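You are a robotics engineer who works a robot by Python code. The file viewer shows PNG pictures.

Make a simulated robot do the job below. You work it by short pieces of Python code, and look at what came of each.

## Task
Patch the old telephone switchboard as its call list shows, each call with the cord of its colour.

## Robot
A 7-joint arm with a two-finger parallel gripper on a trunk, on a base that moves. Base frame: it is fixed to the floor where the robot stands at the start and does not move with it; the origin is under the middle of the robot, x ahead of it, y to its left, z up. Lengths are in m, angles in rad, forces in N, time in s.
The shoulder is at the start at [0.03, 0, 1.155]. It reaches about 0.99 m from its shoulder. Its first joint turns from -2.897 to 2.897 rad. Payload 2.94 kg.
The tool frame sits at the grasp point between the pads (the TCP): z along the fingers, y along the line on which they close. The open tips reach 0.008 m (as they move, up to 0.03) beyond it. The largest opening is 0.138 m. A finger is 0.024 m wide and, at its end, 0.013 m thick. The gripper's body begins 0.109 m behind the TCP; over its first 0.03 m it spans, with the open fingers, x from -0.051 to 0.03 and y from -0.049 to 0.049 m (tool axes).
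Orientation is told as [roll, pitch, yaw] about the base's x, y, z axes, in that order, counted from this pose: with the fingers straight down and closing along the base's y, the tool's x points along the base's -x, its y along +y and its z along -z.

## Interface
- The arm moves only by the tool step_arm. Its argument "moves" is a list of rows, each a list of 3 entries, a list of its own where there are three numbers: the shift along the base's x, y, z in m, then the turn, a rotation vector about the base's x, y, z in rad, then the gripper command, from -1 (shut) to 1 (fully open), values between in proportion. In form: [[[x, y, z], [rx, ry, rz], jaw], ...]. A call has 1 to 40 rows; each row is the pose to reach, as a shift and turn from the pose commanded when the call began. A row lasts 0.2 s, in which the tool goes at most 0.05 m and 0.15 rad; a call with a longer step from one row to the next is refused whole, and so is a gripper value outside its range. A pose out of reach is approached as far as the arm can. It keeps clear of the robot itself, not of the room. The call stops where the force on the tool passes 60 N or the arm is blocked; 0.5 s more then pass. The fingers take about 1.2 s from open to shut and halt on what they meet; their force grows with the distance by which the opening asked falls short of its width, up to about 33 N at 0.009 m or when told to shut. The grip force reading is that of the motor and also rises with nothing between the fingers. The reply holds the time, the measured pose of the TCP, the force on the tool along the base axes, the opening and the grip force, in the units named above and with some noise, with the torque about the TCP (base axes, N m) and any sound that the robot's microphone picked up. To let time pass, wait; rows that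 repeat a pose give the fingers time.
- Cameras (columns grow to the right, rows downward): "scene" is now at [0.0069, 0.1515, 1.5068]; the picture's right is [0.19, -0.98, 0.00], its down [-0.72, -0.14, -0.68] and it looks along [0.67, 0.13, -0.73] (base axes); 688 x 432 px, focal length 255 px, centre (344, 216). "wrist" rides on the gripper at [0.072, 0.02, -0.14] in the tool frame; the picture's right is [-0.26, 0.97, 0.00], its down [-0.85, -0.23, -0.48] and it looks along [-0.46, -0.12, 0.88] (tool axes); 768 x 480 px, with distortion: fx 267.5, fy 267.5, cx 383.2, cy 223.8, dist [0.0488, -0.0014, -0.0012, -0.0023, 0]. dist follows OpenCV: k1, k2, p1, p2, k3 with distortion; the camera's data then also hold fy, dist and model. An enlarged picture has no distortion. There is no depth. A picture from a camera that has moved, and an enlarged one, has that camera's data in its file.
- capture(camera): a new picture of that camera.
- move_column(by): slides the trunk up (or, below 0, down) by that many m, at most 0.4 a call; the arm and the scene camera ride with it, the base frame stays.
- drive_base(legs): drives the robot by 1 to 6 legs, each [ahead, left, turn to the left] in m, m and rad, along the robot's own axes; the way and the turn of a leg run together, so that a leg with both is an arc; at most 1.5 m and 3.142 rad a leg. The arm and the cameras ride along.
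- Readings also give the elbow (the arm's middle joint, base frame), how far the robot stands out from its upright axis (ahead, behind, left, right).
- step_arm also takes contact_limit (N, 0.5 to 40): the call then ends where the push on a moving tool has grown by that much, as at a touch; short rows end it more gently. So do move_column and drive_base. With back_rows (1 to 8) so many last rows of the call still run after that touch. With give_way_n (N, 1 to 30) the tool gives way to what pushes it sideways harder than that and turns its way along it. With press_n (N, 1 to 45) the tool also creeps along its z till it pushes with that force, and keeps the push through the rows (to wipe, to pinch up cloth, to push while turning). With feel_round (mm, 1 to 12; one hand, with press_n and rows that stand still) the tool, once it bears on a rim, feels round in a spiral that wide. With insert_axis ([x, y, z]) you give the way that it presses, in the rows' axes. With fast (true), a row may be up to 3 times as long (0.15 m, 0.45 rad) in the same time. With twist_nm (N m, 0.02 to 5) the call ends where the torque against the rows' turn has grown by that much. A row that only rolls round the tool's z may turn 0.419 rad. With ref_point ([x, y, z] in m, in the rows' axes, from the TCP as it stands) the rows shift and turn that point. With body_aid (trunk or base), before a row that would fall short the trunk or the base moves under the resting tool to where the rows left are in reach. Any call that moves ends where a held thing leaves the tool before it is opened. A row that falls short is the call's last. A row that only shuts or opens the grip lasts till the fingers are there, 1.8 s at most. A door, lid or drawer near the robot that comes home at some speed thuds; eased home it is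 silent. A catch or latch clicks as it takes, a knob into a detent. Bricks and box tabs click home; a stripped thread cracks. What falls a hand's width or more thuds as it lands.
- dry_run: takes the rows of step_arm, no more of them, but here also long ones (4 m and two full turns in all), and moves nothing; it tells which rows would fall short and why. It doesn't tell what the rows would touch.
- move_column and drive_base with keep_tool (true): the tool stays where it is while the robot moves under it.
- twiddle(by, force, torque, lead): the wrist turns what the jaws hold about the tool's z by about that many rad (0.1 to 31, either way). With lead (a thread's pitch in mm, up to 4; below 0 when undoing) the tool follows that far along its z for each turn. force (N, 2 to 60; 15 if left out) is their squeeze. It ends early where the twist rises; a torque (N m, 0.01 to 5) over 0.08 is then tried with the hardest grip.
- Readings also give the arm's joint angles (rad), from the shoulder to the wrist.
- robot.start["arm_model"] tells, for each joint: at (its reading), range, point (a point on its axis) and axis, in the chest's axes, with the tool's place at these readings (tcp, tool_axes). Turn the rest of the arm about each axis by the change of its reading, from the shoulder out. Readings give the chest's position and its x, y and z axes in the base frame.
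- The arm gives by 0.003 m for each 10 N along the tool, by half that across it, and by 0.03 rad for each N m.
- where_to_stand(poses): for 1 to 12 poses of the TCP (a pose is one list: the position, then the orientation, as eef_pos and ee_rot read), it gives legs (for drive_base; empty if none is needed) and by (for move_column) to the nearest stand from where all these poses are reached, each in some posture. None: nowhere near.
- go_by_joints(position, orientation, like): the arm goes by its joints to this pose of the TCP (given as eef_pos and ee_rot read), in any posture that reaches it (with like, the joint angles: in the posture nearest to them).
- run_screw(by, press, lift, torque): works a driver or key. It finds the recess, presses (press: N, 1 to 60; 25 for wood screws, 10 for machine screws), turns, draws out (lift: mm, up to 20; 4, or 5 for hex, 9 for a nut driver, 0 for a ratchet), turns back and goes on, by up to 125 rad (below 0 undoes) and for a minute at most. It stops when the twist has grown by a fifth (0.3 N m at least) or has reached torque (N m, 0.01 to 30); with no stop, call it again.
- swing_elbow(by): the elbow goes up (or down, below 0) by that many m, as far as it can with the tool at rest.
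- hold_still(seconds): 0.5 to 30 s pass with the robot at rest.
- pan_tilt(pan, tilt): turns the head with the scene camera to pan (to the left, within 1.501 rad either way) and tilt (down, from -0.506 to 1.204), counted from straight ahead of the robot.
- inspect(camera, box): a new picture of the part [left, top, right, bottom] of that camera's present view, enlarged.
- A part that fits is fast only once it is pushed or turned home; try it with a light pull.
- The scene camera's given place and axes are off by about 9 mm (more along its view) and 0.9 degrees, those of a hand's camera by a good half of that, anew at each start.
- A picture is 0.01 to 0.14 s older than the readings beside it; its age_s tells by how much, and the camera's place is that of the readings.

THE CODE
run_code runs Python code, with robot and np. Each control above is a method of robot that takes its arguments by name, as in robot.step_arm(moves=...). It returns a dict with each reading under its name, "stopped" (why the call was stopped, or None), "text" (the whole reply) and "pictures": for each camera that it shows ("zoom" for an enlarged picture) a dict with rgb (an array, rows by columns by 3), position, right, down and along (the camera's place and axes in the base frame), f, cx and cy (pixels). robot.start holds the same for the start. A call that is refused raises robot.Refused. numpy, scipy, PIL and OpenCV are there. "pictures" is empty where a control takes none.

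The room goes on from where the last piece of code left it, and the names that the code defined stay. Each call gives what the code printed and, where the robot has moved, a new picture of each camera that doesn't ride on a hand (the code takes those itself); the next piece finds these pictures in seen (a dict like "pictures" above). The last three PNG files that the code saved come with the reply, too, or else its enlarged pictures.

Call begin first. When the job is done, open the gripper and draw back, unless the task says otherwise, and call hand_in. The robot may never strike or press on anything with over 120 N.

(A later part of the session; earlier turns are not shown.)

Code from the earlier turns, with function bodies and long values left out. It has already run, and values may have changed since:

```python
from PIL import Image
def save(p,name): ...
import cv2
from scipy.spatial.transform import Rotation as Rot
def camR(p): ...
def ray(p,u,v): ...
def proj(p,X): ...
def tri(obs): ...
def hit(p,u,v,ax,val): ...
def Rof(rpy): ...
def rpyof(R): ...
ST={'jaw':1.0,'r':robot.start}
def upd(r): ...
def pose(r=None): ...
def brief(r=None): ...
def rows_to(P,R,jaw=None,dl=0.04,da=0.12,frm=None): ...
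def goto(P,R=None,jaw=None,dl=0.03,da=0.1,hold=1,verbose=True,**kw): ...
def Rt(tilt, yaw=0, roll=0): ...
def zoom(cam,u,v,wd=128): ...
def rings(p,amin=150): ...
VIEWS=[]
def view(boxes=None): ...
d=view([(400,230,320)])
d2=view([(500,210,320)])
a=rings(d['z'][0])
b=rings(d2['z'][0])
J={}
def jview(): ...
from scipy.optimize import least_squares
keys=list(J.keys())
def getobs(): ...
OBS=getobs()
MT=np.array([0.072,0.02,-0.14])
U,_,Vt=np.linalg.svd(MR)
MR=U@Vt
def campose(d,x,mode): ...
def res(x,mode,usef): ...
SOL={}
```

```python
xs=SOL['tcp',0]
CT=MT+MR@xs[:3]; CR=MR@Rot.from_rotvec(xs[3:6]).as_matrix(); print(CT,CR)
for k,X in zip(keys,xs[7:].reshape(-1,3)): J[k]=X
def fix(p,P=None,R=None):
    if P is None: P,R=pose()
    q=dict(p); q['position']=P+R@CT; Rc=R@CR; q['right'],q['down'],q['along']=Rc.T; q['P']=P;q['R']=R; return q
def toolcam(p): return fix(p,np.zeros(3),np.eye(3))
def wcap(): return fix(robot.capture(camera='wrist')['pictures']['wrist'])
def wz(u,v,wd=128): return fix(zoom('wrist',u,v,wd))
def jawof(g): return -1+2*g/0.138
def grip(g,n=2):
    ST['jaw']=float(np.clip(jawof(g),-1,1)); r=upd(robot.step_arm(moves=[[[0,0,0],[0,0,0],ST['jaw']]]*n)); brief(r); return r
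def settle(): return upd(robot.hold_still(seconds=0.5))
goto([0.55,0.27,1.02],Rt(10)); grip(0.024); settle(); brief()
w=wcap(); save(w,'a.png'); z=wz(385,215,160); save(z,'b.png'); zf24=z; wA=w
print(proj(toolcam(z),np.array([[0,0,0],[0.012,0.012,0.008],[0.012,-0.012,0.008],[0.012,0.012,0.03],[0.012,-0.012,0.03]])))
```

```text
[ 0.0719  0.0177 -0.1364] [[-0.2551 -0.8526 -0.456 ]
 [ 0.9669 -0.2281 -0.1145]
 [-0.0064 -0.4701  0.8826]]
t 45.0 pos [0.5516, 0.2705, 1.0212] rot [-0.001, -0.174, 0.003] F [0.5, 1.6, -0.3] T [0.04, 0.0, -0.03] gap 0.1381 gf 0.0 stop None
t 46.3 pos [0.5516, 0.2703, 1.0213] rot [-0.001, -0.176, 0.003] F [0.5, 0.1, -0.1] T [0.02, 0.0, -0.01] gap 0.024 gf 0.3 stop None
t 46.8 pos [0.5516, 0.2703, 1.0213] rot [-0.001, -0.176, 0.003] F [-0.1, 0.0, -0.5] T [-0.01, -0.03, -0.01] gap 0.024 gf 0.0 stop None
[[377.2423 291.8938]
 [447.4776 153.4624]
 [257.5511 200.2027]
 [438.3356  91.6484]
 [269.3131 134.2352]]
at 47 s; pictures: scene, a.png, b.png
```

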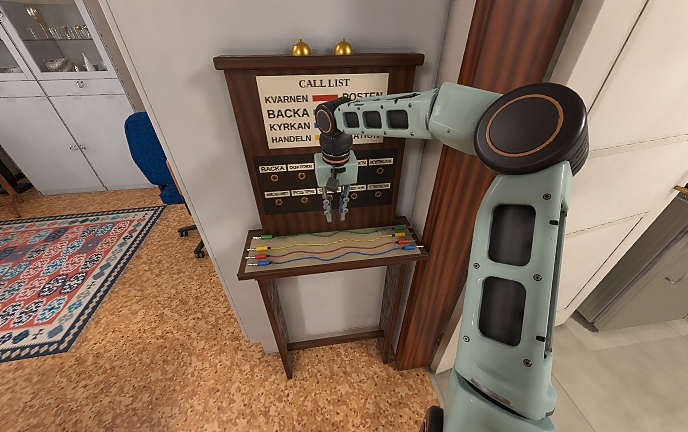

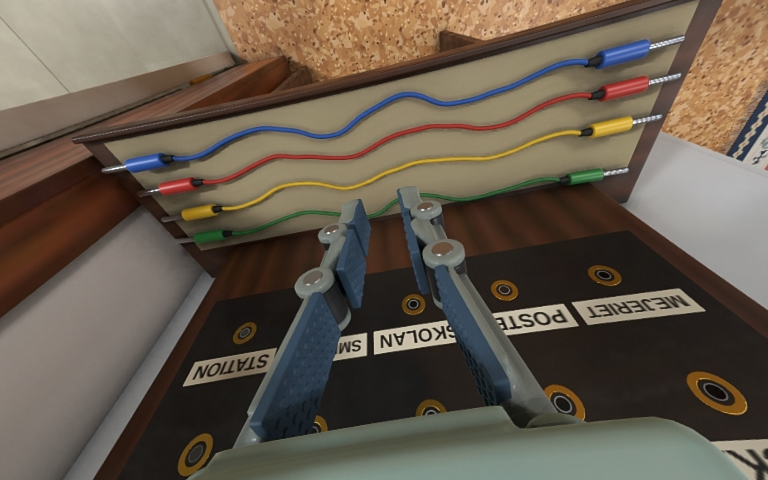

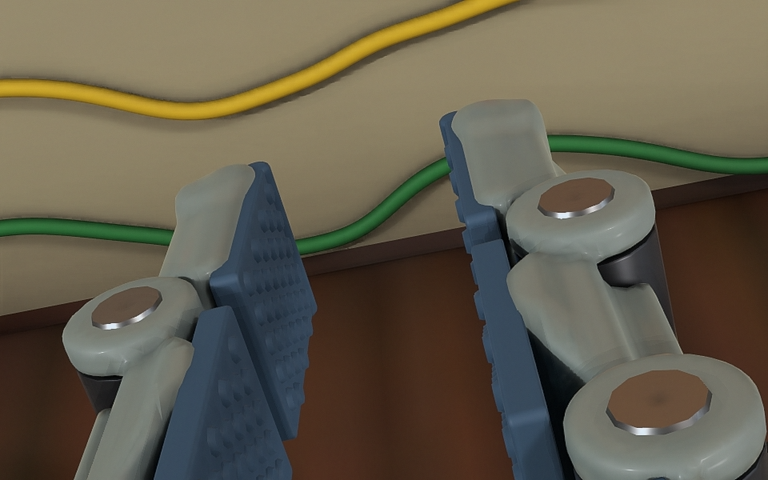

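```python
tc=toolcam(zf24)
for uv in [(268,162),(317,308),(297,437),(240,272)]: print(uv,hit(tc,*uv,1,-0.012))
for uv in [(441,115),(455,108),(535,101),(250,164),(177,192)]: print(uv,hit(tc,*uv,0,0.012),hit(tc,*uv,0,0.010))
zL1=wz(635,115,240); zR1=wz(165,200,200)
goto([0.56,0.42,0.98],Rt(5)); settle(); wB=wcap(); save(wB,'a.png'); 
save(zL1,'b.png'); save(zR1,'c.png')
```

```text
(268, 162) [ 0.0109 -0.012   0.0226]
(317, 308) [-0.0127 -0.012   0.0235]
(297, 437) [-0.0088 -0.012  -0.0138]
(240, 272) [ 0.0131 -0.012  -0.0131]
(441, 115) [0.012  0.0119 0.0211] [0.01   0.0117 0.0264]
(455, 108) [0.012  0.0138 0.0224] [0.01   0.0137 0.0277]
(535, 101) [0.012  0.024  0.0179] [0.01   0.0242 0.023 ]
(250, 164) [ 0.012  -0.014   0.0207] [ 0.01   -0.0151  0.0259]
(177, 192) [ 0.012  -0.0237  0.0172] [ 0.01   -0.0251  0.0224]
t 48.5 pos [0.5592, 0.4217, 0.9812] rot [0.0, -0.084, -0.007] F [-0.3, 0.5, 0.2] T [0.0, -0.03, 0.02] gap 0.024 gf 0.0 stop None
at 49 s; pictures: scene, a.png, b.png, c.png
```

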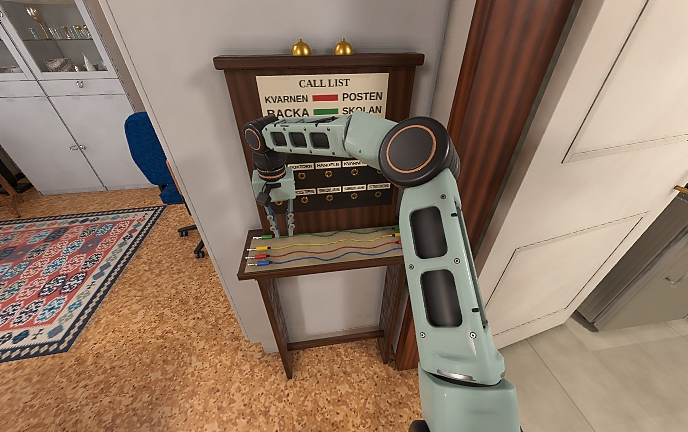

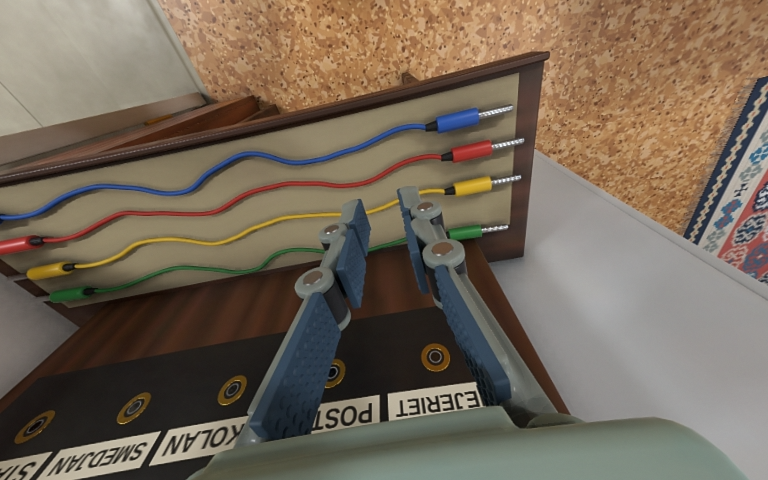

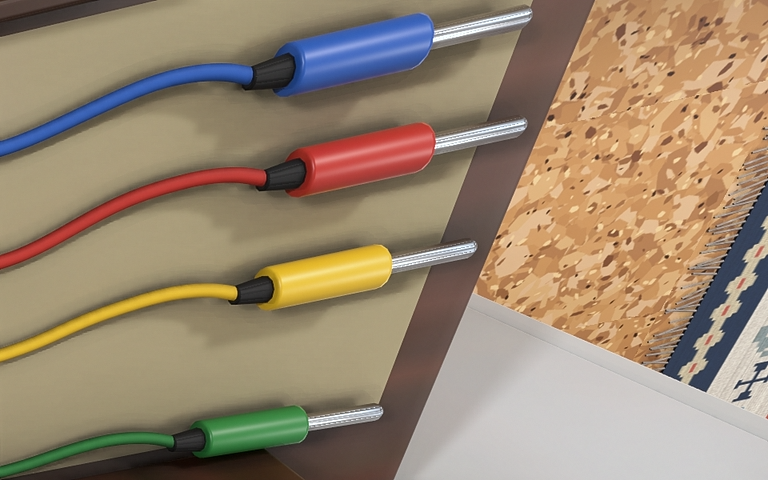

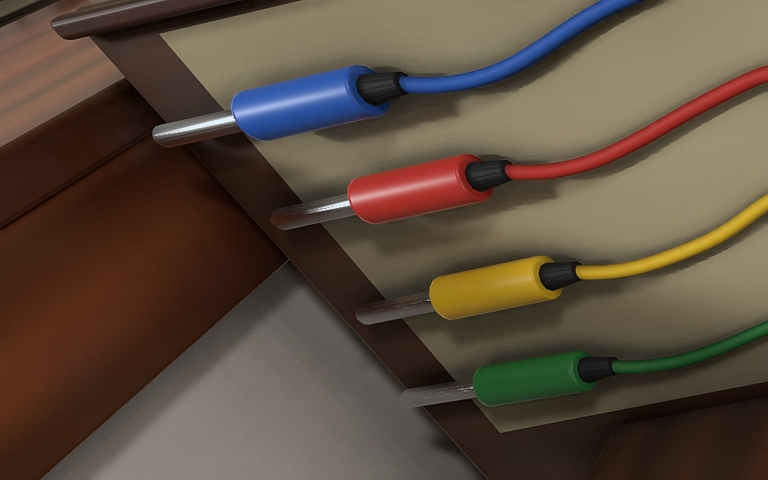

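```python
zL2=wz(475,170,240)
goto([0.555,0.10,0.98],Rt(5)); settle(); wC=wcap(); save(wC,'a.png')
HUE={'red':(0,8),'green':(62,18),'blue':(111,7),'yellow':(23,6)}
def cmask(p,col):
    hsv=cv2.cvtColor(cv2.GaussianBlur(p['rgb'],(0,0),0.7),cv2.COLOR_RGB2HSV).astype(int); h0,dh=HUE[col]
    dd=np.abs((hsv[...,0]-h0+90)%180-90)
    smin={'red':110,'green':80,'blue':110,'yellow':140}[col]; vmin={'red':85,'green':35,'blue':75,'yellow':90}[col]
    return ((dd<=dh)&(hsv[...,1]>smin)&(hsv[...,2]>vmin)).astype(np.uint8)
def blob(p,col,near=None,k=5):
    m=cmask(p,col); m=cv2.morphologyEx(m,cv2.MORPH_CLOSE,np.ones((3,3),np.uint8)); m=cv2.morphologyEx(m,cv2.MORPH_OPEN,cv2.getStructuringElement(cv2.MORPH_ELLIPSE,(k,k)))
    n,lab,st,cen=cv2.connectedComponentsWithStats(m)
    dt=cv2.distanceTransform(m,cv2.DIST_L2,3)
    if near is None: i=lab[np.unravel_index(dt.argmax(),dt.shape)]
    else:
        c=[i for i in range(1,n) if st[i,4]>200]; i=min(c,key=lambda i:np.linalg.norm(cen[i]-near))
    cs,_=cv2.findContours((lab==i).astype(np.uint8),cv2.RETR_EXTERNAL,cv2.CHAIN_APPROX_NONE)
    return max(cs,key=len)[:,0].astype(float)
def basis(a):
    a=a/np.linalg.norm(a); t=np.array([0,0,1.]) if abs(a[2])<0.9 else np.array([1.,0,0]); u=np.cross(a,t);u/=np.linalg.norm(u); return a,u,np.cross(a,u)
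def rev(c,a,prof,n=48):
    a,u,v=basis(np.array(a,float)); t=np.linspace(0,2*np.pi,n,endpoint=False); ring=np.outer(np.cos(t),u)+np.outer(np.sin(t),v)
    return np.vstack([c+s*a+r*ring for s,r in prof])
def hprof(L,r,f=0.0012): return [(-L/2,r-f),(-L/2+0.3*f,r-0.3*f),(-L/2+f,r),(L/2-f,r),(L/2-0.3*f,r-0.3*f),(L/2,r-f)]
def pj(p,X):
    c=(np.atleast_2d(X)-p['position'])@camR(p); return np.c_[p['cx']+p['f']*c[:,0]/c[:,2],p['cy']+p['f']*c[:,1]/c[:,2]]
NS=np.array([[np.cos(t),np.sin(t)] for t in np.linspace(0,2*np.pi,72,endpoint=False)])
def overlay(p,hulls,name,pts=None):
    im=p['rgb'].copy()
    for X in hulls: cv2.polylines(im,[np.round(cv2.convexHull(np.atleast_2d(proj(p,X)).astype(np.float32))*8).astype(np.int32)],True,(255,255,255),1,cv2.LINE_AA,3)
    if pts is not None:
        for uv in np.atleast_2d(proj(p,np.array(pts))): cv2.drawMarker(im,(int(round(uv[0])),int(round(uv[1]))),(0,255,255),cv2.MARKER_CROSS,12,1)
    Image.fromarray(im).save(name)
def fitplug(views,col,c0,a0,L=None,r=None,zfix=None,level=False,near=True):
    bl=[blob(p,col,pj(p,c0)[0] if near else None) for p in views]; sup=[(b@NS.T).max(0)+0.5 for b in bl]
    a0,u0,v0=basis(np.array(a0,float))
    def unpack(x):
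        c=c0+x[:3]; a=a0+x[3]*u0+x[4]*v0
        if zfix is not None: c=np.r_[c[:2],zfix]
        if level: a=np.r_[a[:2],0]
        return c,a/np.linalg.norm(a),L or x[5],r or x[6]
    def f(x):
        c,a,LL,rr=unpack(x); X=rev(c,a,hprof(LL,rr))
        return np.concatenate([(pj(p,X)@NS.T).max(0)-s for p,s in zip(views,sup)]+[1e-3*x])
    s=least_squares(f,[0,0,0,0,0,0.036,0.0075],loss='soft_l1',x_scale=[.001]*3+[.03]*2+[.001]*2)
    return (*unpack(s.x),np.sqrt(np.mean(s.fun**2)))
for col in ['blue','red','yellow','green']:
    try:
        X,e=tri([(p,*blob(p,col).mean(0)) for p in (zL1,zL2)]); print(col,X,e,fitplug([zL1,zL2],col,X,[0.05,1,0]))
    except Exception as ex: print(col,ex)
save(zL2,'b.png')
```

```text
t 51.7 pos [0.5547, 0.0994, 0.9796] rot [-0.003, -0.084, 0.003] F [0.1, 0.5, 0.9] T [0.01, -0.01, 0.01] gap 0.024 gf 0.0 stop None
blue [0.5438 0.495  0.8705] [0.0003, 0.0003] (array([0.5441, 0.4948, 0.8696]), array([0.048 , 0.9985, 0.028 ]), np.float64(0.03412978097834475), np.float64(0.0067532327541503165), np.float64(1.360893820157837))
red [0.5748 0.5047 0.8691] [0.0004, 0.0004] (array([0.5746, 0.5043, 0.8697]), array([ 0.0607,  0.998 , -0.0163]), np.float64(0.034515748722417465), np.float64(0.007191615747369114), np.float64(1.4263685623665845))
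yellow [0.6076 0.5015 0.8744] [0.0004, 0.0004] (array([0.6104, 0.5025, 0.8694]), array([ 0.0642,  0.9977, -0.0229]), np.float64(0.03449650127273651), np.float64(0.007129724416311144), np.float64(1.3815702473215221))
green [0.6669 0.4912 0.867 ] [0.0006, 0.0006] (array([0.6657, 0.4906, 0.8682]), array([0.0699, 0.9959, 0.057 ]), np.float64(0.034350072067692416), np.float64(0.0068423041245191055), np.float64(1.8017854320618032))
at 52 s; pictures: scene, a.png, b.png
```

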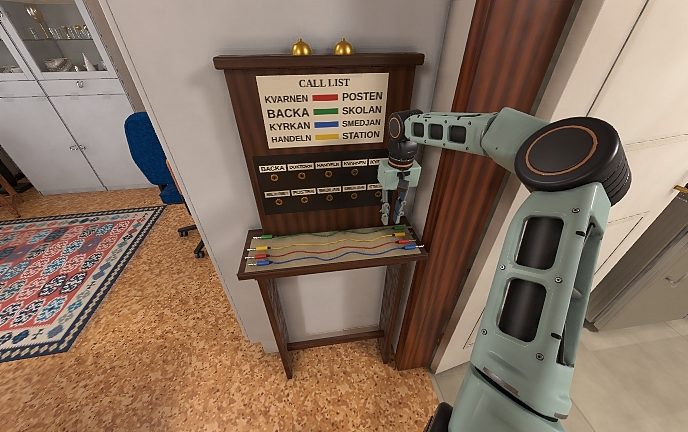

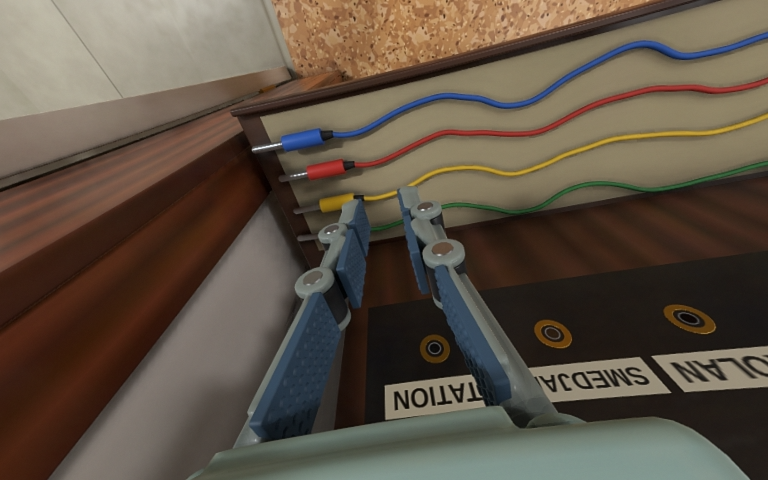

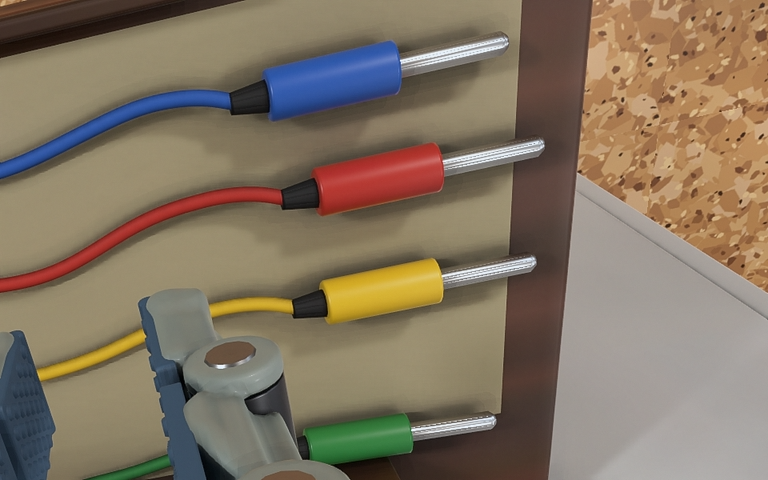

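```python
goto([0.555,0.16,0.98],Rt(5)); settle(); wD=wcap(); zR2=wz(255,210,256); 
for col in ['blue','red','yellow','green']:
    try:
        X,e=tri([(p,*blob(p,col).mean(0)) for p in (zR1,zR2)]); print(col,X,e,fitplug([zR1,zR2],col,X,[0.05,1,0]))
    except Exception as ex: print(col,ex)
def big(p,name,s=2,box=None):
    im=Image.fromarray(p['rgb'])
    if box: im=im.crop(box)
    im.resize((im.width*s,im.height*s),Image.LANCZOS).save(name)
save(zR2,'a.png'); big(wD,'b.png'); 
print('pin tips L',[hit(zL2,*uv,2,0.8695) for uv in [(509,41),(545,146),(537,262),(497,420)]])
print('mat corner L',hit(zL2,501,413,2,0.862),'cab corner L',hit(zL2,388,456,2,0.861))
```

```text
t 53.5 pos [0.5538, 0.157, 0.98] rot [0.004, -0.087, 0.005] F [-0.3, 0.6, 0.6] T [0.0, 0.04, -0.01] gap 0.024 gf 0.0 stop None
blue [0.5201 0.0359 0.8689] [0.0012, 0.0012] (array([0.5209, 0.0377, 0.8695]), array([0.0148, 0.9976, 0.0672]), np.float64(0.03354073535876331), np.float64(0.007204959595946844), np.float64(3.526786791454018))
red [0.5499 0.0488 0.8722] [0.001, 0.001] (array([0.5516, 0.0472, 0.8689]), array([0.005 , 0.998 , 0.0623]), np.float64(0.03371676545306246), np.float64(0.007629542516584403), np.float64(3.2178924178259654))
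yellow [0.5875 0.0454 0.868 ] [0.0012, 0.0012] (array([0.5879, 0.0451, 0.8683]), array([0.0288, 0.9982, 0.0522]), np.float64(0.034097276116111776), np.float64(0.007450005438446654), np.float64(2.882623196324354))
green [0.624  0.0331 0.8658] [0.0012, 0.0012] (array([0.6235, 0.0337, 0.8673]), array([0.0755, 0.9964, 0.0378]), np.float64(0.03440044756747505), np.float64(0.0074053677752011285), np.float64(2.6235626833345784))
pin tips L [array([0.5464, 0.5418, 0.8695]), array([0.5777, 0.5515, 0.8695]), array([0.6135, 0.5496, 0.8695]), array([0.6696, 0.5369, 0.8695])]
mat corner L [0.673  0.5414 0.862 ] cab corner L [0.6814 0.5018 0.861 ]
at 54 s; pictures: scene, a.png, b.png
```

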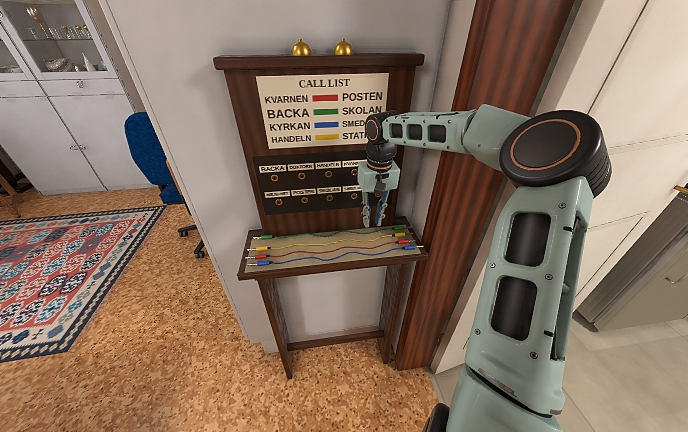

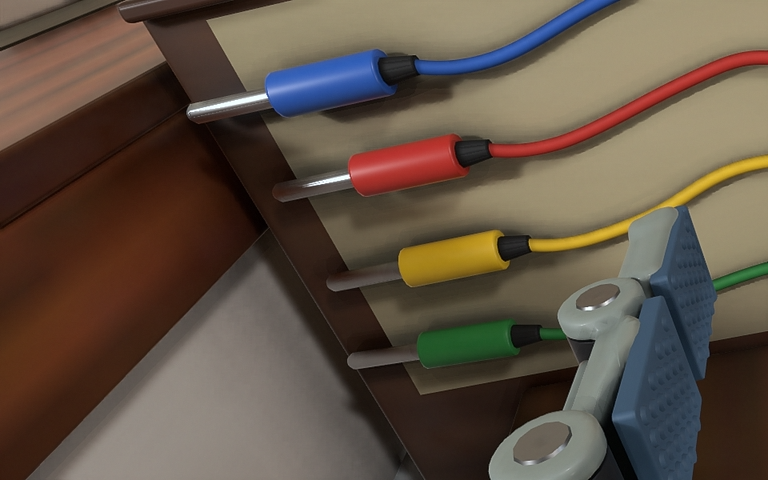

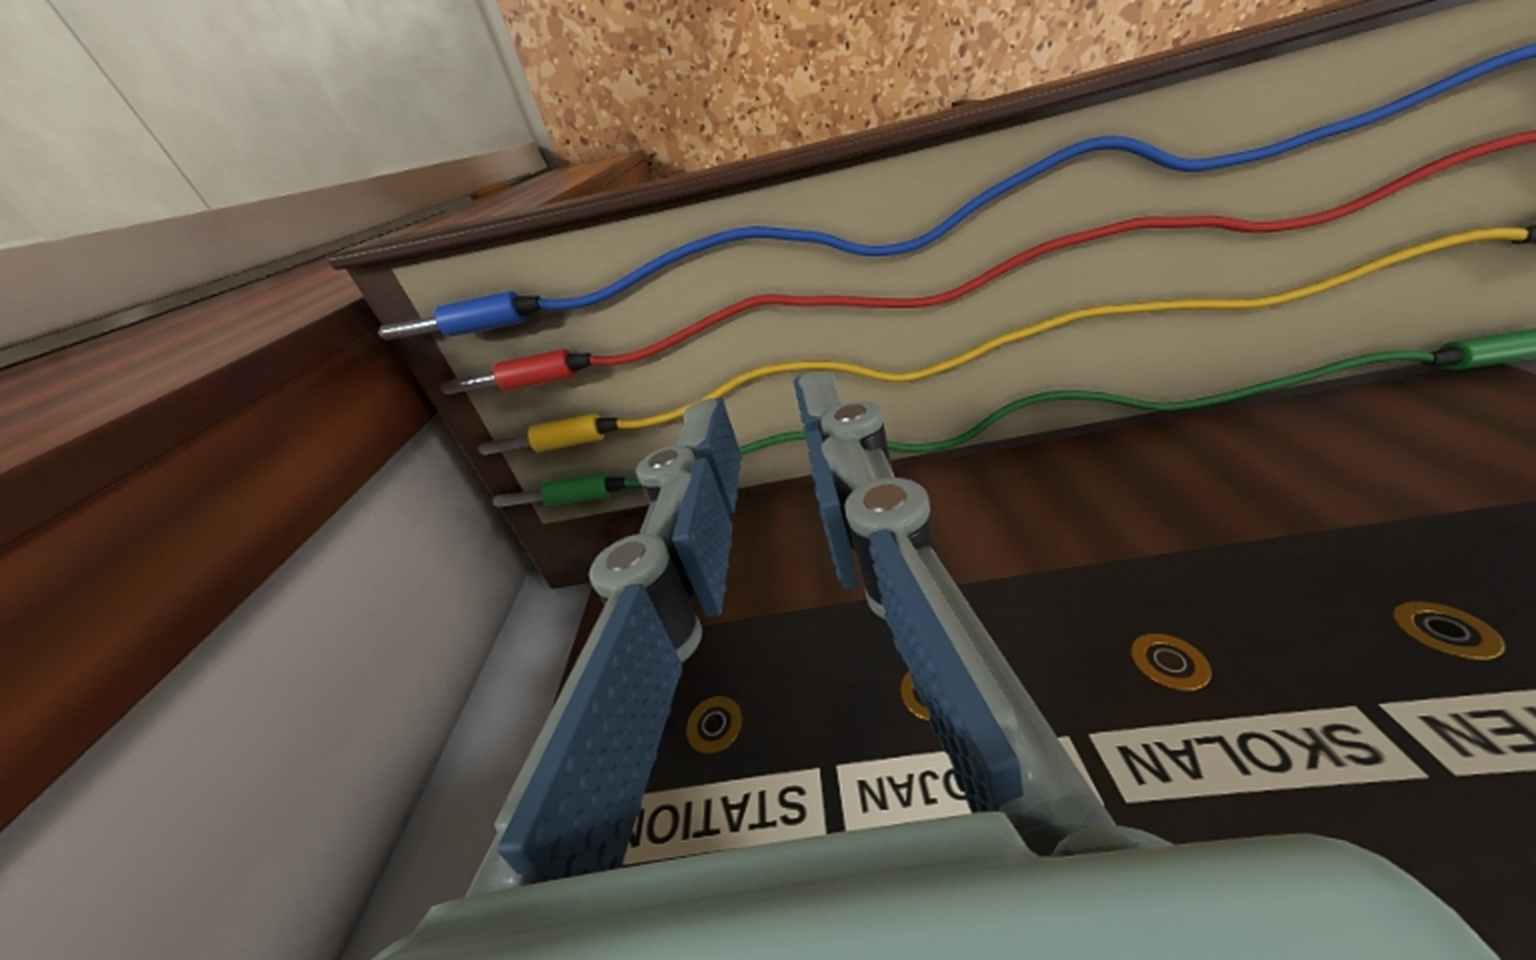

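```python
YAW=-2.9
NX=np.array([np.cos(np.radians(YAW)),np.sin(np.radians(YAW)),0]); NY=np.array([-NX[1],NX[0],0]); EZ=np.array([0,0,1.])
PL={('blue','L'):[0.5441,0.4948],('red','L'):[0.5746,0.5043],('yellow','L'):[0.6104,0.5025],('green','L'):[0.6657,0.4906],
    ('blue','R'):[0.5209,0.0377],('red','R'):[0.5516,0.0472],('yellow','R'):[0.5879,0.0451],('green','R'):[0.6235,0.0337]}
ZP=0.8693; HL=0.0348; HR=0.0073
LC=np.array([0.012,0,0.0235])
def grasp_pose(c,a,tilt=35,roll=0,back=0.0095,depth=0.0066):
    a=np.array([a[0],a[1],0.]); a/=np.linalg.norm(a)
    R=Rt(tilt,np.degrees(np.arctan2(a[1],a[0])),roll)
    dn=Rot.from_rotvec(a*np.radians(roll)).apply([0,0,-1.])
    return np.array(c)-a*back+dn*depth-R@LC,R
c=np.r_[PL['red','L'],ZP]; Pg,Rg=grasp_pose(c,NY)
print(Pg,rpyof(Rg))
goto([0.54,0.36,1.0],Rt(20,30))
print(robot.dry_run(moves=rows_to(Pg+[0,0,0.04],Rg))['text'])
r=goto(Pg+[0,0,0.05],Rg); grip(0.019); r=settle(); print(r['text'])
w=wcap(); save(w,'a.png'); z=wz(385,200,200); save(z,'b.png')
```

```text
[0.5739 0.4912 0.8888] [ 0.     -0.6109  1.5202]
t 55.9 pos [0.5409, 0.3611, 1.0015] rot [-0.001, -0.352, 0.518] F [1.4, 0.3, 0.3] T [0.01, 0.02, 0.0] gap 0.024 gf 0.1 stop None
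every row is in reach
t 58.6 pos [0.5742, 0.4933, 0.9377] rot [0.004, -0.609, 1.519] F [0.1, 0.7, 0.1] T [-0.03, 0.03, 0.04] gap 0.024 gf 0.0 stop None
t 59.4 pos [0.5742, 0.4934, 0.9378] rot [0.004, -0.609, 1.519] F [-0.2, 0.0, -0.3] T [-0.01, 0.05, -0.01] gap 0.0188 gf 0.0 stop None
time_s: 59.9
eef_pos: [0.5742, 0.4934, 0.9378]
ee_rot: [0.004, -0.609, 1.519]
force: [0.4, 0.5, 0.0]
mean force: [-0.07, 0.11, -0.08]
torque: [0.01, -0.04, 0.0]
finger_gap: 0.0188
grip_force: 0.1
joint angles: [0.49, 1.269, 1.477, 1.353, -0.834, 1.093, -0.789]
elbow: [0.3122, 0.0982, 1.1578]
trunk travel left (down, up): [-0.275, 0.179]
robot x, y, heading: [-0.0409, 0.2317, -0.003]
stands out: [0.659, 0.283, 0.29, 0.283]
chest position: [-0.0412, 0.2321, 1.0546]
chest axes: [[1.0, -0.003, 0.0], [0.003, 1.0, 0.0], [0.0, 0.0, 1.0]]
head pan, tilt: [-0.201, 0.649]
at 60 s; pictures: scene, a.png, b.png
```

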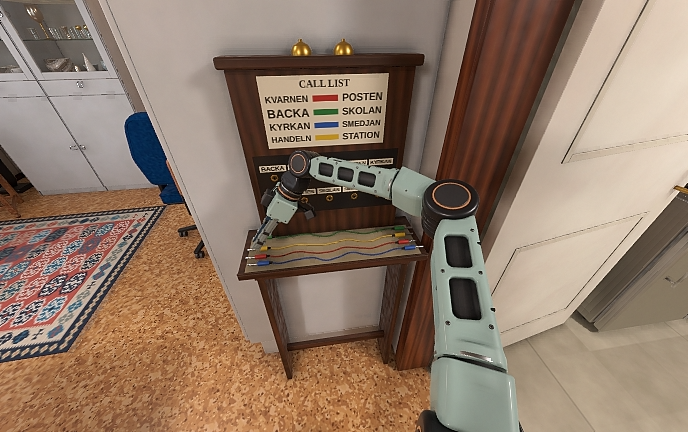

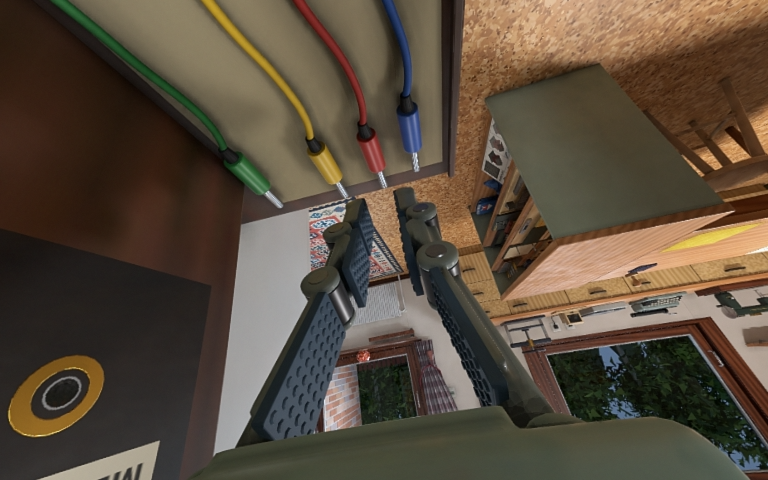

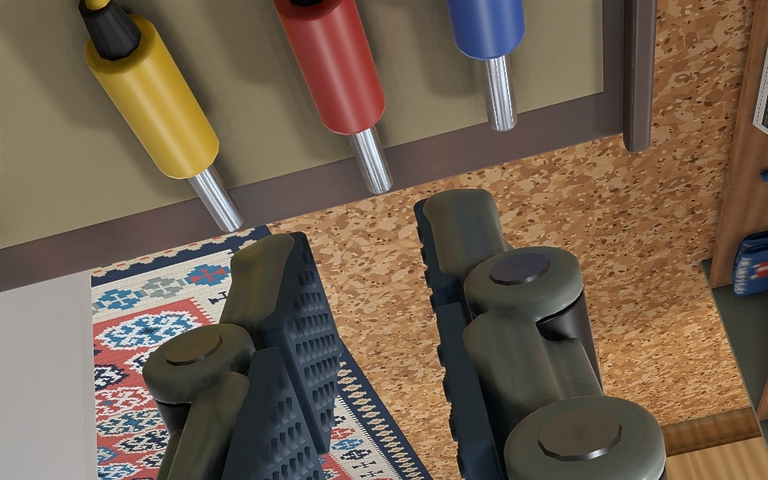

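```python
def zat(X,wd=128):
    w=fix(ST['w']) ; uv=proj(w,np.array(X)); return wz(uv[0],uv[1],wd)
ST['w']=w
def plughulls(c,a):
    return [rev(c,a,hprof(HL,HR)), rev(c,a,[(HL/2,0.0032),(HL/2+0.0275,0.0032),(HL/2+0.03,0.0012)])]
def look(col,c,a,wd=128,name='a.png',**kw):
    z=zat(np.array(c)+0.008*np.array(a),wd)
    cc,aa,L,r,e=fitplug([z],col,np.array(c),np.array(a),**kw)
    print(col,'c',cc,'a',aa,'yaw %.1f'%np.degrees(np.arctan2(aa[1],aa[0])),'L %.4f r %.4f e %.2f'%(L,r,e))
    overlay(z,plughulls(cc,aa),name); return cc,aa,z
c1,a1,z1=look('red',c,NY,zfix=ZP,level=True)
print(fitplug([z1],'red',c,NY,L=HL,r=HR))
Pg,Rg=grasp_pose(c1,a1); goto(Pg+[0,0,0.022],Rg,dl=0.015); settle()
c2,a2,z2=look('red',c1,a1,zfix=ZP,level=True,name='b.png')
print(fitplug([z1,z2],'red',c,NY))
```

```text
red c [0.5752 0.5077 0.8693] a [0.0647 0.9979 0.    ] yaw 86.3 L 0.0288 r 0.0074 e 5.36
(array([0.5743, 0.5031, 0.8741]), array([ 0.0911,  0.9679, -0.2344]), 0.0348, 0.0073, np.float64(5.623841238902712))
t 60.8 pos [0.5761, 0.493, 0.9115] rot [-0.004, -0.607, 1.51] F [-1.0, -0.3, 0.0] T [0.03, 0.0, -0.04] gap 0.0188 gf 0.0 stop None
red c [0.5733 0.5103 0.8693] a [0.1547 0.988  0.    ] yaw 81.1 L 0.0357 r -0.0021 e 5.49
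(array([0.5729, 0.5048, 0.8738]), array([ 0.1453,  0.9632, -0.2263]), np.float64(0.044931923581629264), np.float64(0.004501407535099719), np.float64(13.345369100045346))
at 61 s; pictures: scene, a.png, b.png
```

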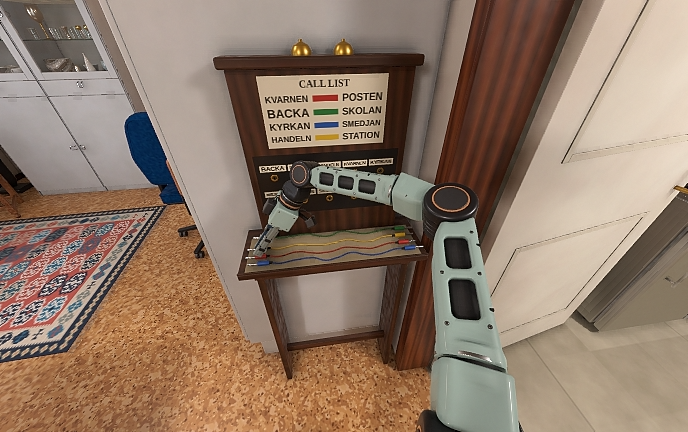

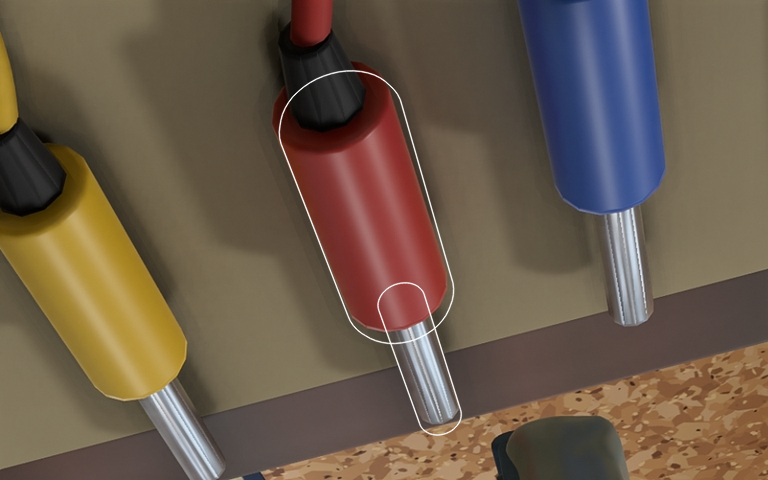

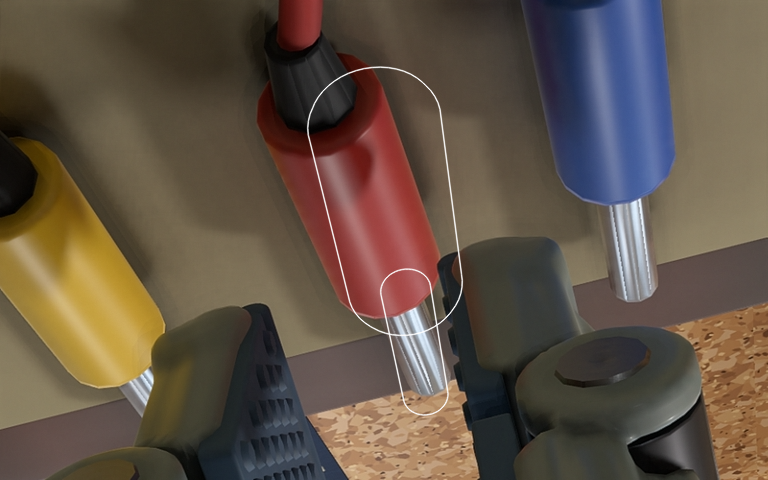

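```python
def chroma(p,col):
    im=cv2.GaussianBlur(p['rgb'].astype(np.float32),(0,0),0.7); R_,G_,B_=im[...,0],im[...,1],im[...,2]; S=im.sum(2)+25
    return {'red':(R_-G_)/S,'green':(G_-R_)/S+0.03,'blue':(B_-R_)/S+0.03,'yellow':(np.minimum(R_,1.25*G_)-B_)/S-0.09}[col]
for uv in [(275,120),(300,200),(370,200),(420,200),(230,200),(480,200),(320,90),(290,140),(420,370)]:
    print(uv,z2['rgb'][uv[1],uv[0]],[round(float(chroma(z2,cc)[uv[1],uv[0]]),3) for cc in ('red','green','blue','yellow')])
ims=[np.clip(chroma(z2,cc)*600,0,255).astype(np.uint8) for cc in ('red','blue','yellow')]+[np.clip(chroma(zL2,'green')*600,0,255).astype(np.uint8)]
Image.fromarray(np.vstack([np.hstack(ims[:2]),np.hstack(ims[2:])])).save('a.png')
```

```text
(275, 120) [44 11  4] [0.379, -0.349, -0.428, 0.023]
(300, 200) [112  52  43] [0.258, -0.228, -0.268, 0.006]
(370, 200) [158  68  66] [0.282, -0.252, -0.259, -0.029]
(420, 200) [147  84  71] [0.198, -0.168, -0.21, 0.015]
(230, 200) [94 81 62] [0.049, -0.019, -0.091, 0.031]
(480, 200) [121 106  85] [0.044, -0.014, -0.078, 0.018]
(320, 90) [48 47 47] [0.003, 0.027, 0.025, -0.085]
(290, 140) [62 19 11] [0.367, -0.337, -0.405, 0.018]
(420, 370) [186 191 199] [-0.009, 0.039, 0.052, -0.112]
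at 61 s; pictures: a.png
```

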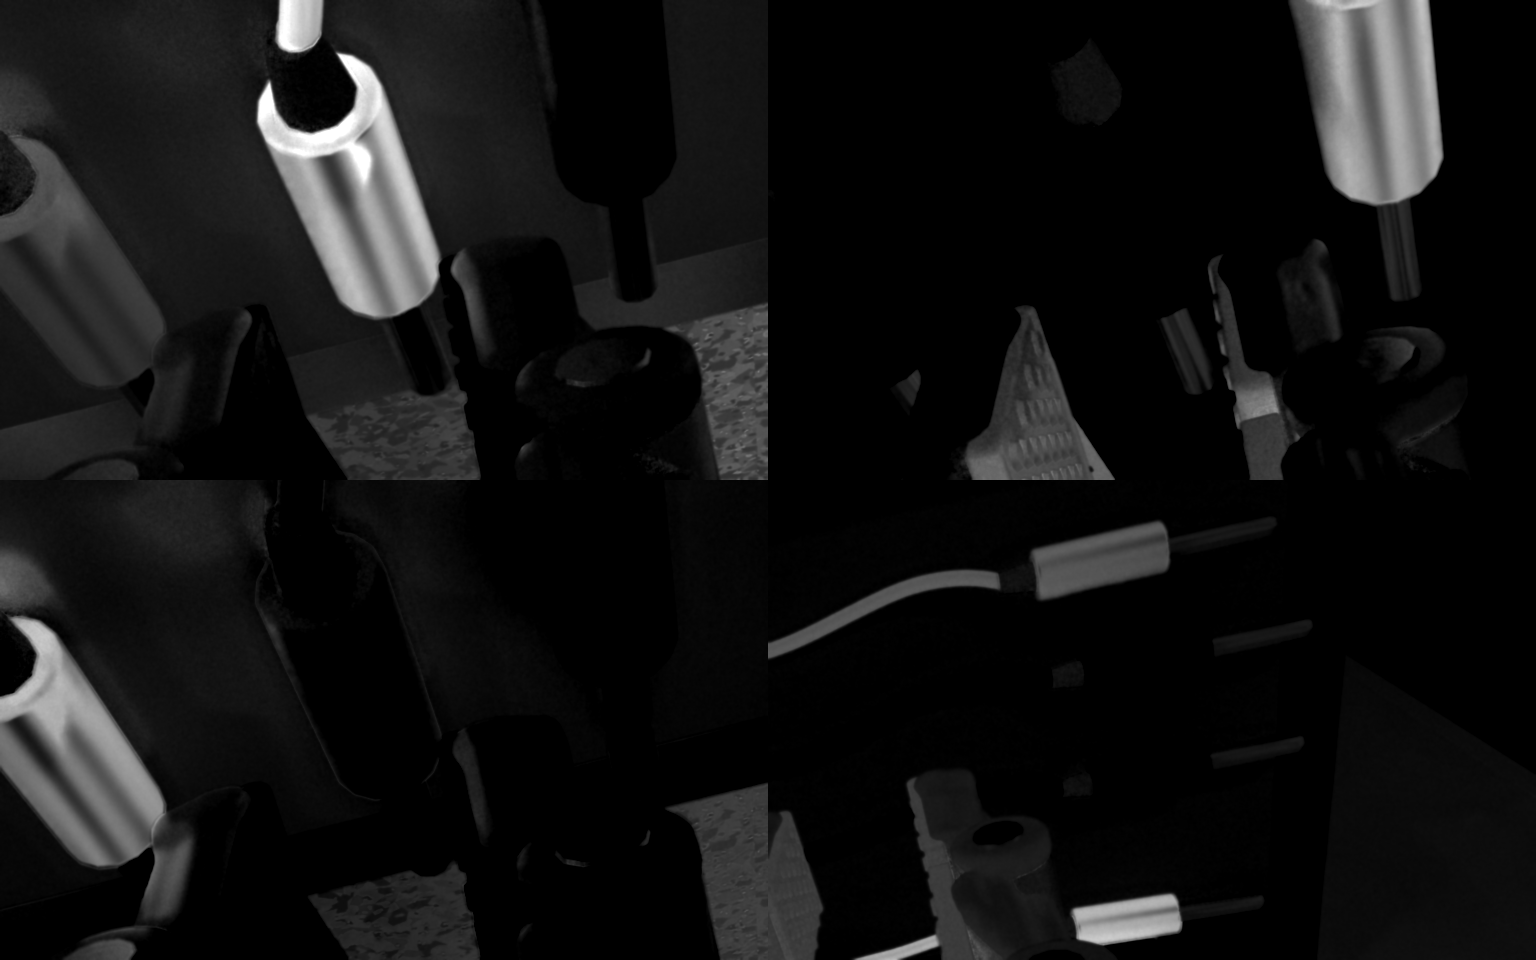

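```python
from scipy.ndimage import map_coordinates
TH={'red':0.15,'green':0.10,'blue':0.12,'yellow':0.11}
def cmask(p,col): return (chroma(p,col)>TH[col]).astype(np.uint8)
def hull_pts(p,X,step=4):
    h=cv2.convexHull(pj(p,X).astype(np.float32))[:,0].astype(float); cen=h.mean(0); P=[];N=[]
    h2=np.vstack([h,h[:1]]); seg=np.diff(h2,axis=0); ln=np.linalg.norm(seg,axis=1); cs=np.r_[0,np.cumsum(ln)]
    for s in np.arange(0,cs[-1],step):
        i=min(np.searchsorted(cs,s,side='right')-1,len(seg)-1); q=h2[i]+seg[i]*(s-cs[i])/max(ln[i],1e-9); n=np.array([seg[i,1],-seg[i,0]])/max(ln[i],1e-9)
        if n@(q-cen)<0:n=-n
        P.append(q);N.append(n)
    return np.array(P),np.array(N)
def sdist(p,X,E):
    h=cv2.convexHull(pj(p,X).astype(np.float32),returnPoints=False)[:,0]; h=pj(p,X)[h]; cen=h.mean(0)
    seg=np.roll(h,-1,0)-h; ln=np.linalg.norm(seg,axis=1); ok=ln>1e-6; n=np.c_[seg[:,1],-seg[:,0]][ok]/ln[ok,None]; h=h[ok]
    n*=np.sign(((h-cen)*n).sum(1))[:,None]
    return (E@n.T-(h*n).sum(1)).max(1)
def edgefit(views,col,c0,a0,L=None,r=None,zfix=None,level=False,extra=None,wins=(30,15,8,5),show=None):
    a0,u0,v0=basis(np.array(a0,float)); c0=np.array(c0,float); CH=[chroma(p,col) for p in views]
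    def unpack(x):
        c=c0+x[:3]; a=a0+x[3]*u0+x[4]*v0
        if zfix is not None: c=np.r_[c[:2],zfix]
        if level: a=np.r_[a[:2],0]
        return c,a/np.linalg.norm(a),L or x[5],r or x[6]
    x=np.array([0,0,0,0,0,HL,HR])
    for win in wins:
        c,a,LL,rr=unpack(x); X=rev(c,a,hprof(LL,rr,FIL)); Es=[]
        for p,ch in zip(views,CH):
            P,N=hull_pts(p,X); s=np.arange(-win,win+0.1,0.5); G=P[:,None,:]+N[:,None,:]*s[None,:,None]
            pr=map_coordinates(np.clip(ch,TH[col]-0.08,TH[col]+0.08),[G[...,1],G[...,0]],order=1,mode='nearest')
            g=pr[:,:-4]-pr[:,4:]; k=(g*(1-0.3*np.abs(s[2:-2])/win)).argmax(1); gm=g[np.arange(len(k)),k]
            E=P+N*s[2:-2][k][:,None]; ok=(gm>0.035)&(E[:,0]>3)&(E[:,1]>3)&(E[:,0]<ch.shape[1]-4)&(E[:,1]<ch.shape[0]-4)
            Es.append(E[ok])
        def f(x):
            c,a,LL,rr=unpack(x); X=rev(c,a,hprof(LL,rr,FIL))
            return np.concatenate([sdist(p,X,E) for p,E in zip(views,Es)]+[1e-2*(x-[0,0,0,0,0,HL,HR])]+([extra(c,a)] if extra else []))
        s=least_squares(f,x,loss='cauchy',f_scale=max(1,win/6),x_scale=[.001]*3+[.03]*2+[.001]*2,diff_step=None); x=s.x
    ST['E']=Es
    return (*unpack(x),float(np.median(np.abs(s.fun))))
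FIL=0.0008
c0=np.r_[PL['red','L'],ZP]
for kw in [dict(zfix=ZP,level=True),dict(level=True,r=HR),dict(L=HL,r=HR)]:
    print(edgefit([z1],'red',c0,NY,**kw)); print(edgefit([z2],'red',c0,NY,**kw))
print(edgefit([z1,z2],'red',c0,NY))
print(edgefit([zL1,zL2],'red',c0,NY,wins=(8,5,3)))
print(edgefit([zL1,zL2,z1,z2],'red',c0,NY))
c2,a2,L,r_,e=edgefit([z2],'red',c0,NY,zfix=ZP,level=True)
overlay(z2,[rev(c2,a2,hprof(L,r_,FIL)),plughulls(c2,a2)[1]],'a.png')
```

```text
(array([0.5753, 0.5053, 0.8693]), array([0.05  , 0.9988, 0.    ]), np.float64(0.03418812968340076), np.float64(0.006951256587975893), 0.02715469727294817)
(array([0.5762, 0.5054, 0.8693]), array([0.0506, 0.9987, 0.    ]), np.float64(0.034232824135997486), np.float64(0.00695420859091861), 0.03594211417490101)
(array([0.5766, 0.5127, 0.8623]), array([0.0499, 0.9988, 0.    ]), np.float64(0.035824040938403766), 0.0073, 0.012846682923367325)
(array([0.5776, 0.5127, 0.8637]), array([0.0505, 0.9987, 0.    ]), np.float64(0.035851407169905064), 0.0073, 0.03822150709075345)
(array([0.5765, 0.5125, 0.8625]), array([0.0448, 0.9984, 0.0358]), 0.0348, 0.0073, 0.04556173591391399)
(array([0.5775, 0.5123, 0.8639]), array([0.0453, 0.9986, 0.0275]), 0.0348, 0.0073, 0.45002483893563294)
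(array([0.5736, 0.4936, 0.8798]), array([ 0.0966,  0.9536, -0.2853]), np.float64(0.05009889257091235), np.float64(0.006189068472760806), 0.9921226710849851)
(array([0.5752, 0.505 , 0.8685]), array([0.0174, 0.9955, 0.0933]), np.float64(0.033521208551934835), np.float64(0.006918850973593909), 0.8808586550172208)
(array([0.5753, 0.5052, 0.8693]), array([0.0461, 0.9986, 0.0271]), np.float64(0.03336470272045682), np.float64(0.006955042792739448), 0.3843359319739932)
at 61 s; pictures: a.png
```

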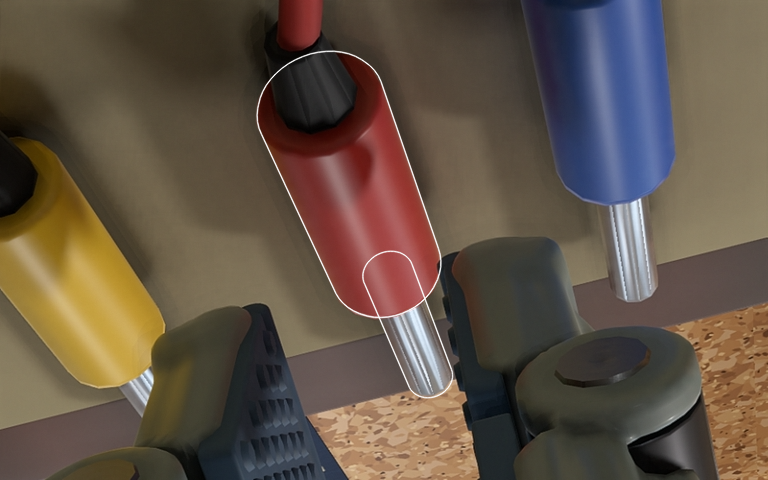

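```python
HL=0.034; HR=0.00695
def fine(P,R,n=2,tol=0.0004,**kw):
    for i in range(n):
        p,Rn=pose()
        if np.linalg.norm(p-P)<tol and Rot.from_matrix(R@Rn.T).magnitude()<0.004: break
        r=goto(P,R,dl=0.005,da=0.03,hold=2,verbose=False,**kw)
        if r['stopped']: break
    brief()
def creep(d,step=0.0005,limit=3,**kw):
    d=np.array(d,float); n=int(min(40,max(1,np.ceil(np.linalg.norm(d)/step))))
    r=upd(robot.step_arm(moves=[[list(map(float,d*k/n)),[0,0,0],ST['jaw']] for k in range(1,n+1)],contact_limit=limit,**kw)); brief(r); return r
Pg,Rg=grasp_pose(c2,a2); print(Pg,rpyof(Rg))
fine(Pg+[0,0,0.016],Rg); settle()
z3=zat(c2,128); c3,a3,L,r_,e=edgefit([z3],'red',c2,a2,zfix=ZP,level=True,L=HL,r=HR); print(c3,a3,e)
overlay(z3,plughulls(c3,a3),'a.png')
Pg,Rg=grasp_pose(c3,a3)
r=creep(Pg+[0,0,0.004]-pose()[0],step=0.001); print(Pg)
settle(); z4=zat(c2,128); overlay(z4,plughulls(c3,a3),'b.png')
```

```text
[0.5756 0.4922 0.8888] [ 0.     -0.6109  1.5202]
t 62.8 pos [0.5747, 0.4934, 0.9047] rot [0.008, -0.607, 1.523] F [0.7, -1.1, -0.5] T [0.01, 0.01, -0.02] gap 0.0188 gf 0.0 stop None
[0.5743 0.5055 0.8693] [0.0493 0.9988 0.    ] 0.46314554119811646
t 66.4 pos [0.5752, 0.492, 0.8939] rot [0.004, -0.609, 1.523] F [-0.2, -0.3, 0.1] T [-0.01, 0.06, 0.0] gap 0.0188 gf 0.0 stop None
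[0.5737 0.4924 0.8888]
at 67 s; pictures: scene, a.png, b.png
```

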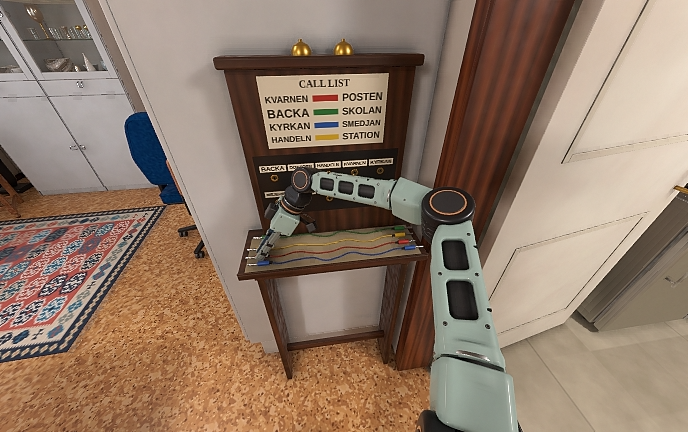

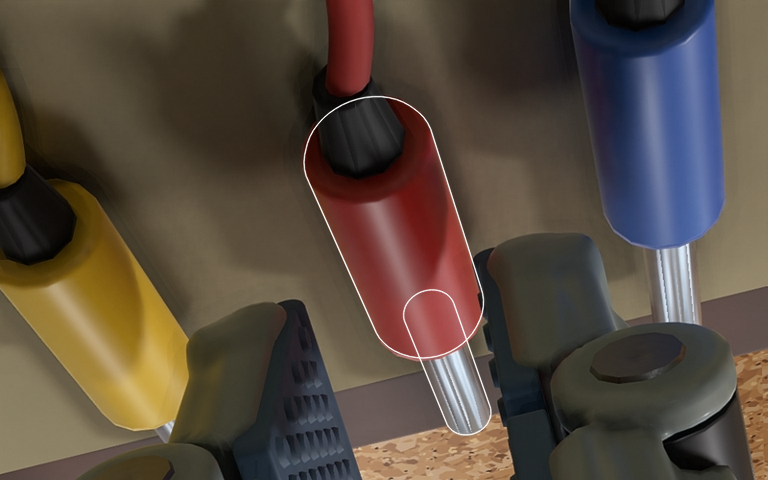

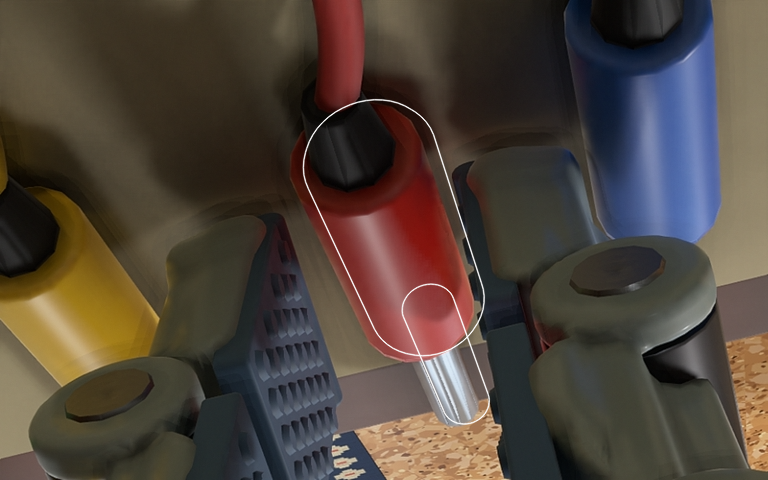

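```python
r=creep([0,0,-0.008],step=0.0004,limit=2.5); print(r['text'])
r=settle(); print(r['mean force']); brief()
z4=zat(c2,128); print(edgefit([z4],'red',c2,a2,zfix=ZP,level=True,L=HL,r=HR)); save(z4,'a.png')
```

```text
t 69.7 pos [0.575, 0.4913, 0.8915] rot [0.004, -0.609, 1.523] F [0.3, 0.4, 1.1] T [-0.02, -0.01, 0.0] gap 0.0188 gf 0.1 stop stopped in row 12: the force on the tool changed by as much as was asked; the commanded pose now lies on the row's line, as far along as the tool got
time_s: 69.7
eef_pos: [0.575, 0.4913, 0.8915]
ee_rot: [0.004, -0.609, 1.523]
force: [0.3, 0.4, 1.1]
torque: [-0.02, -0.01, 0.0]
finger_gap: 0.0188
grip_force: 0.1
joint angles: [0.49, 1.319, 1.415, 1.379, -0.859, 1.019, -0.817]
elbow: [0.3144, 0.0936, 1.1403]
joints allow a turn about the tool's z of: [4.712, -2.269]
trunk travel left (down, up): [-0.275, 0.178]
robot x, y, heading: [-0.0409, 0.2317, -0.003]
stands out: [0.66, 0.283, 0.289, 0.283]
chest position: [-0.0412, 0.2321, 1.0546]
chest axes: [[1.0, -0.003, 0.0001], [0.003, 1.0, 0.0], [-0.0001, 0.0, 1.0]]
head pan, tilt: [-0.201, 0.649]
stopped in row 12: the force on the tool changed by as much as was asked; the commanded pose now lies on the row's line, as far along as the tool got
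[-0.28, 0.12, 0.39]
t 70.2 pos [0.575, 0.4914, 0.8915] rot [0.004, -0.609, 1.523] F [-0.1, 0.4, 0.6] T [-0.02, -0.02, -0.01] gap 0.0188 gf 0.0 stop None
(array([0.5751, 0.5062, 0.8693]), array([0.0458, 0.9989, 0.    ]), 0.034, 0.00695, 0.49382852393322474)
at 70 s; pictures: scene, a.png
```

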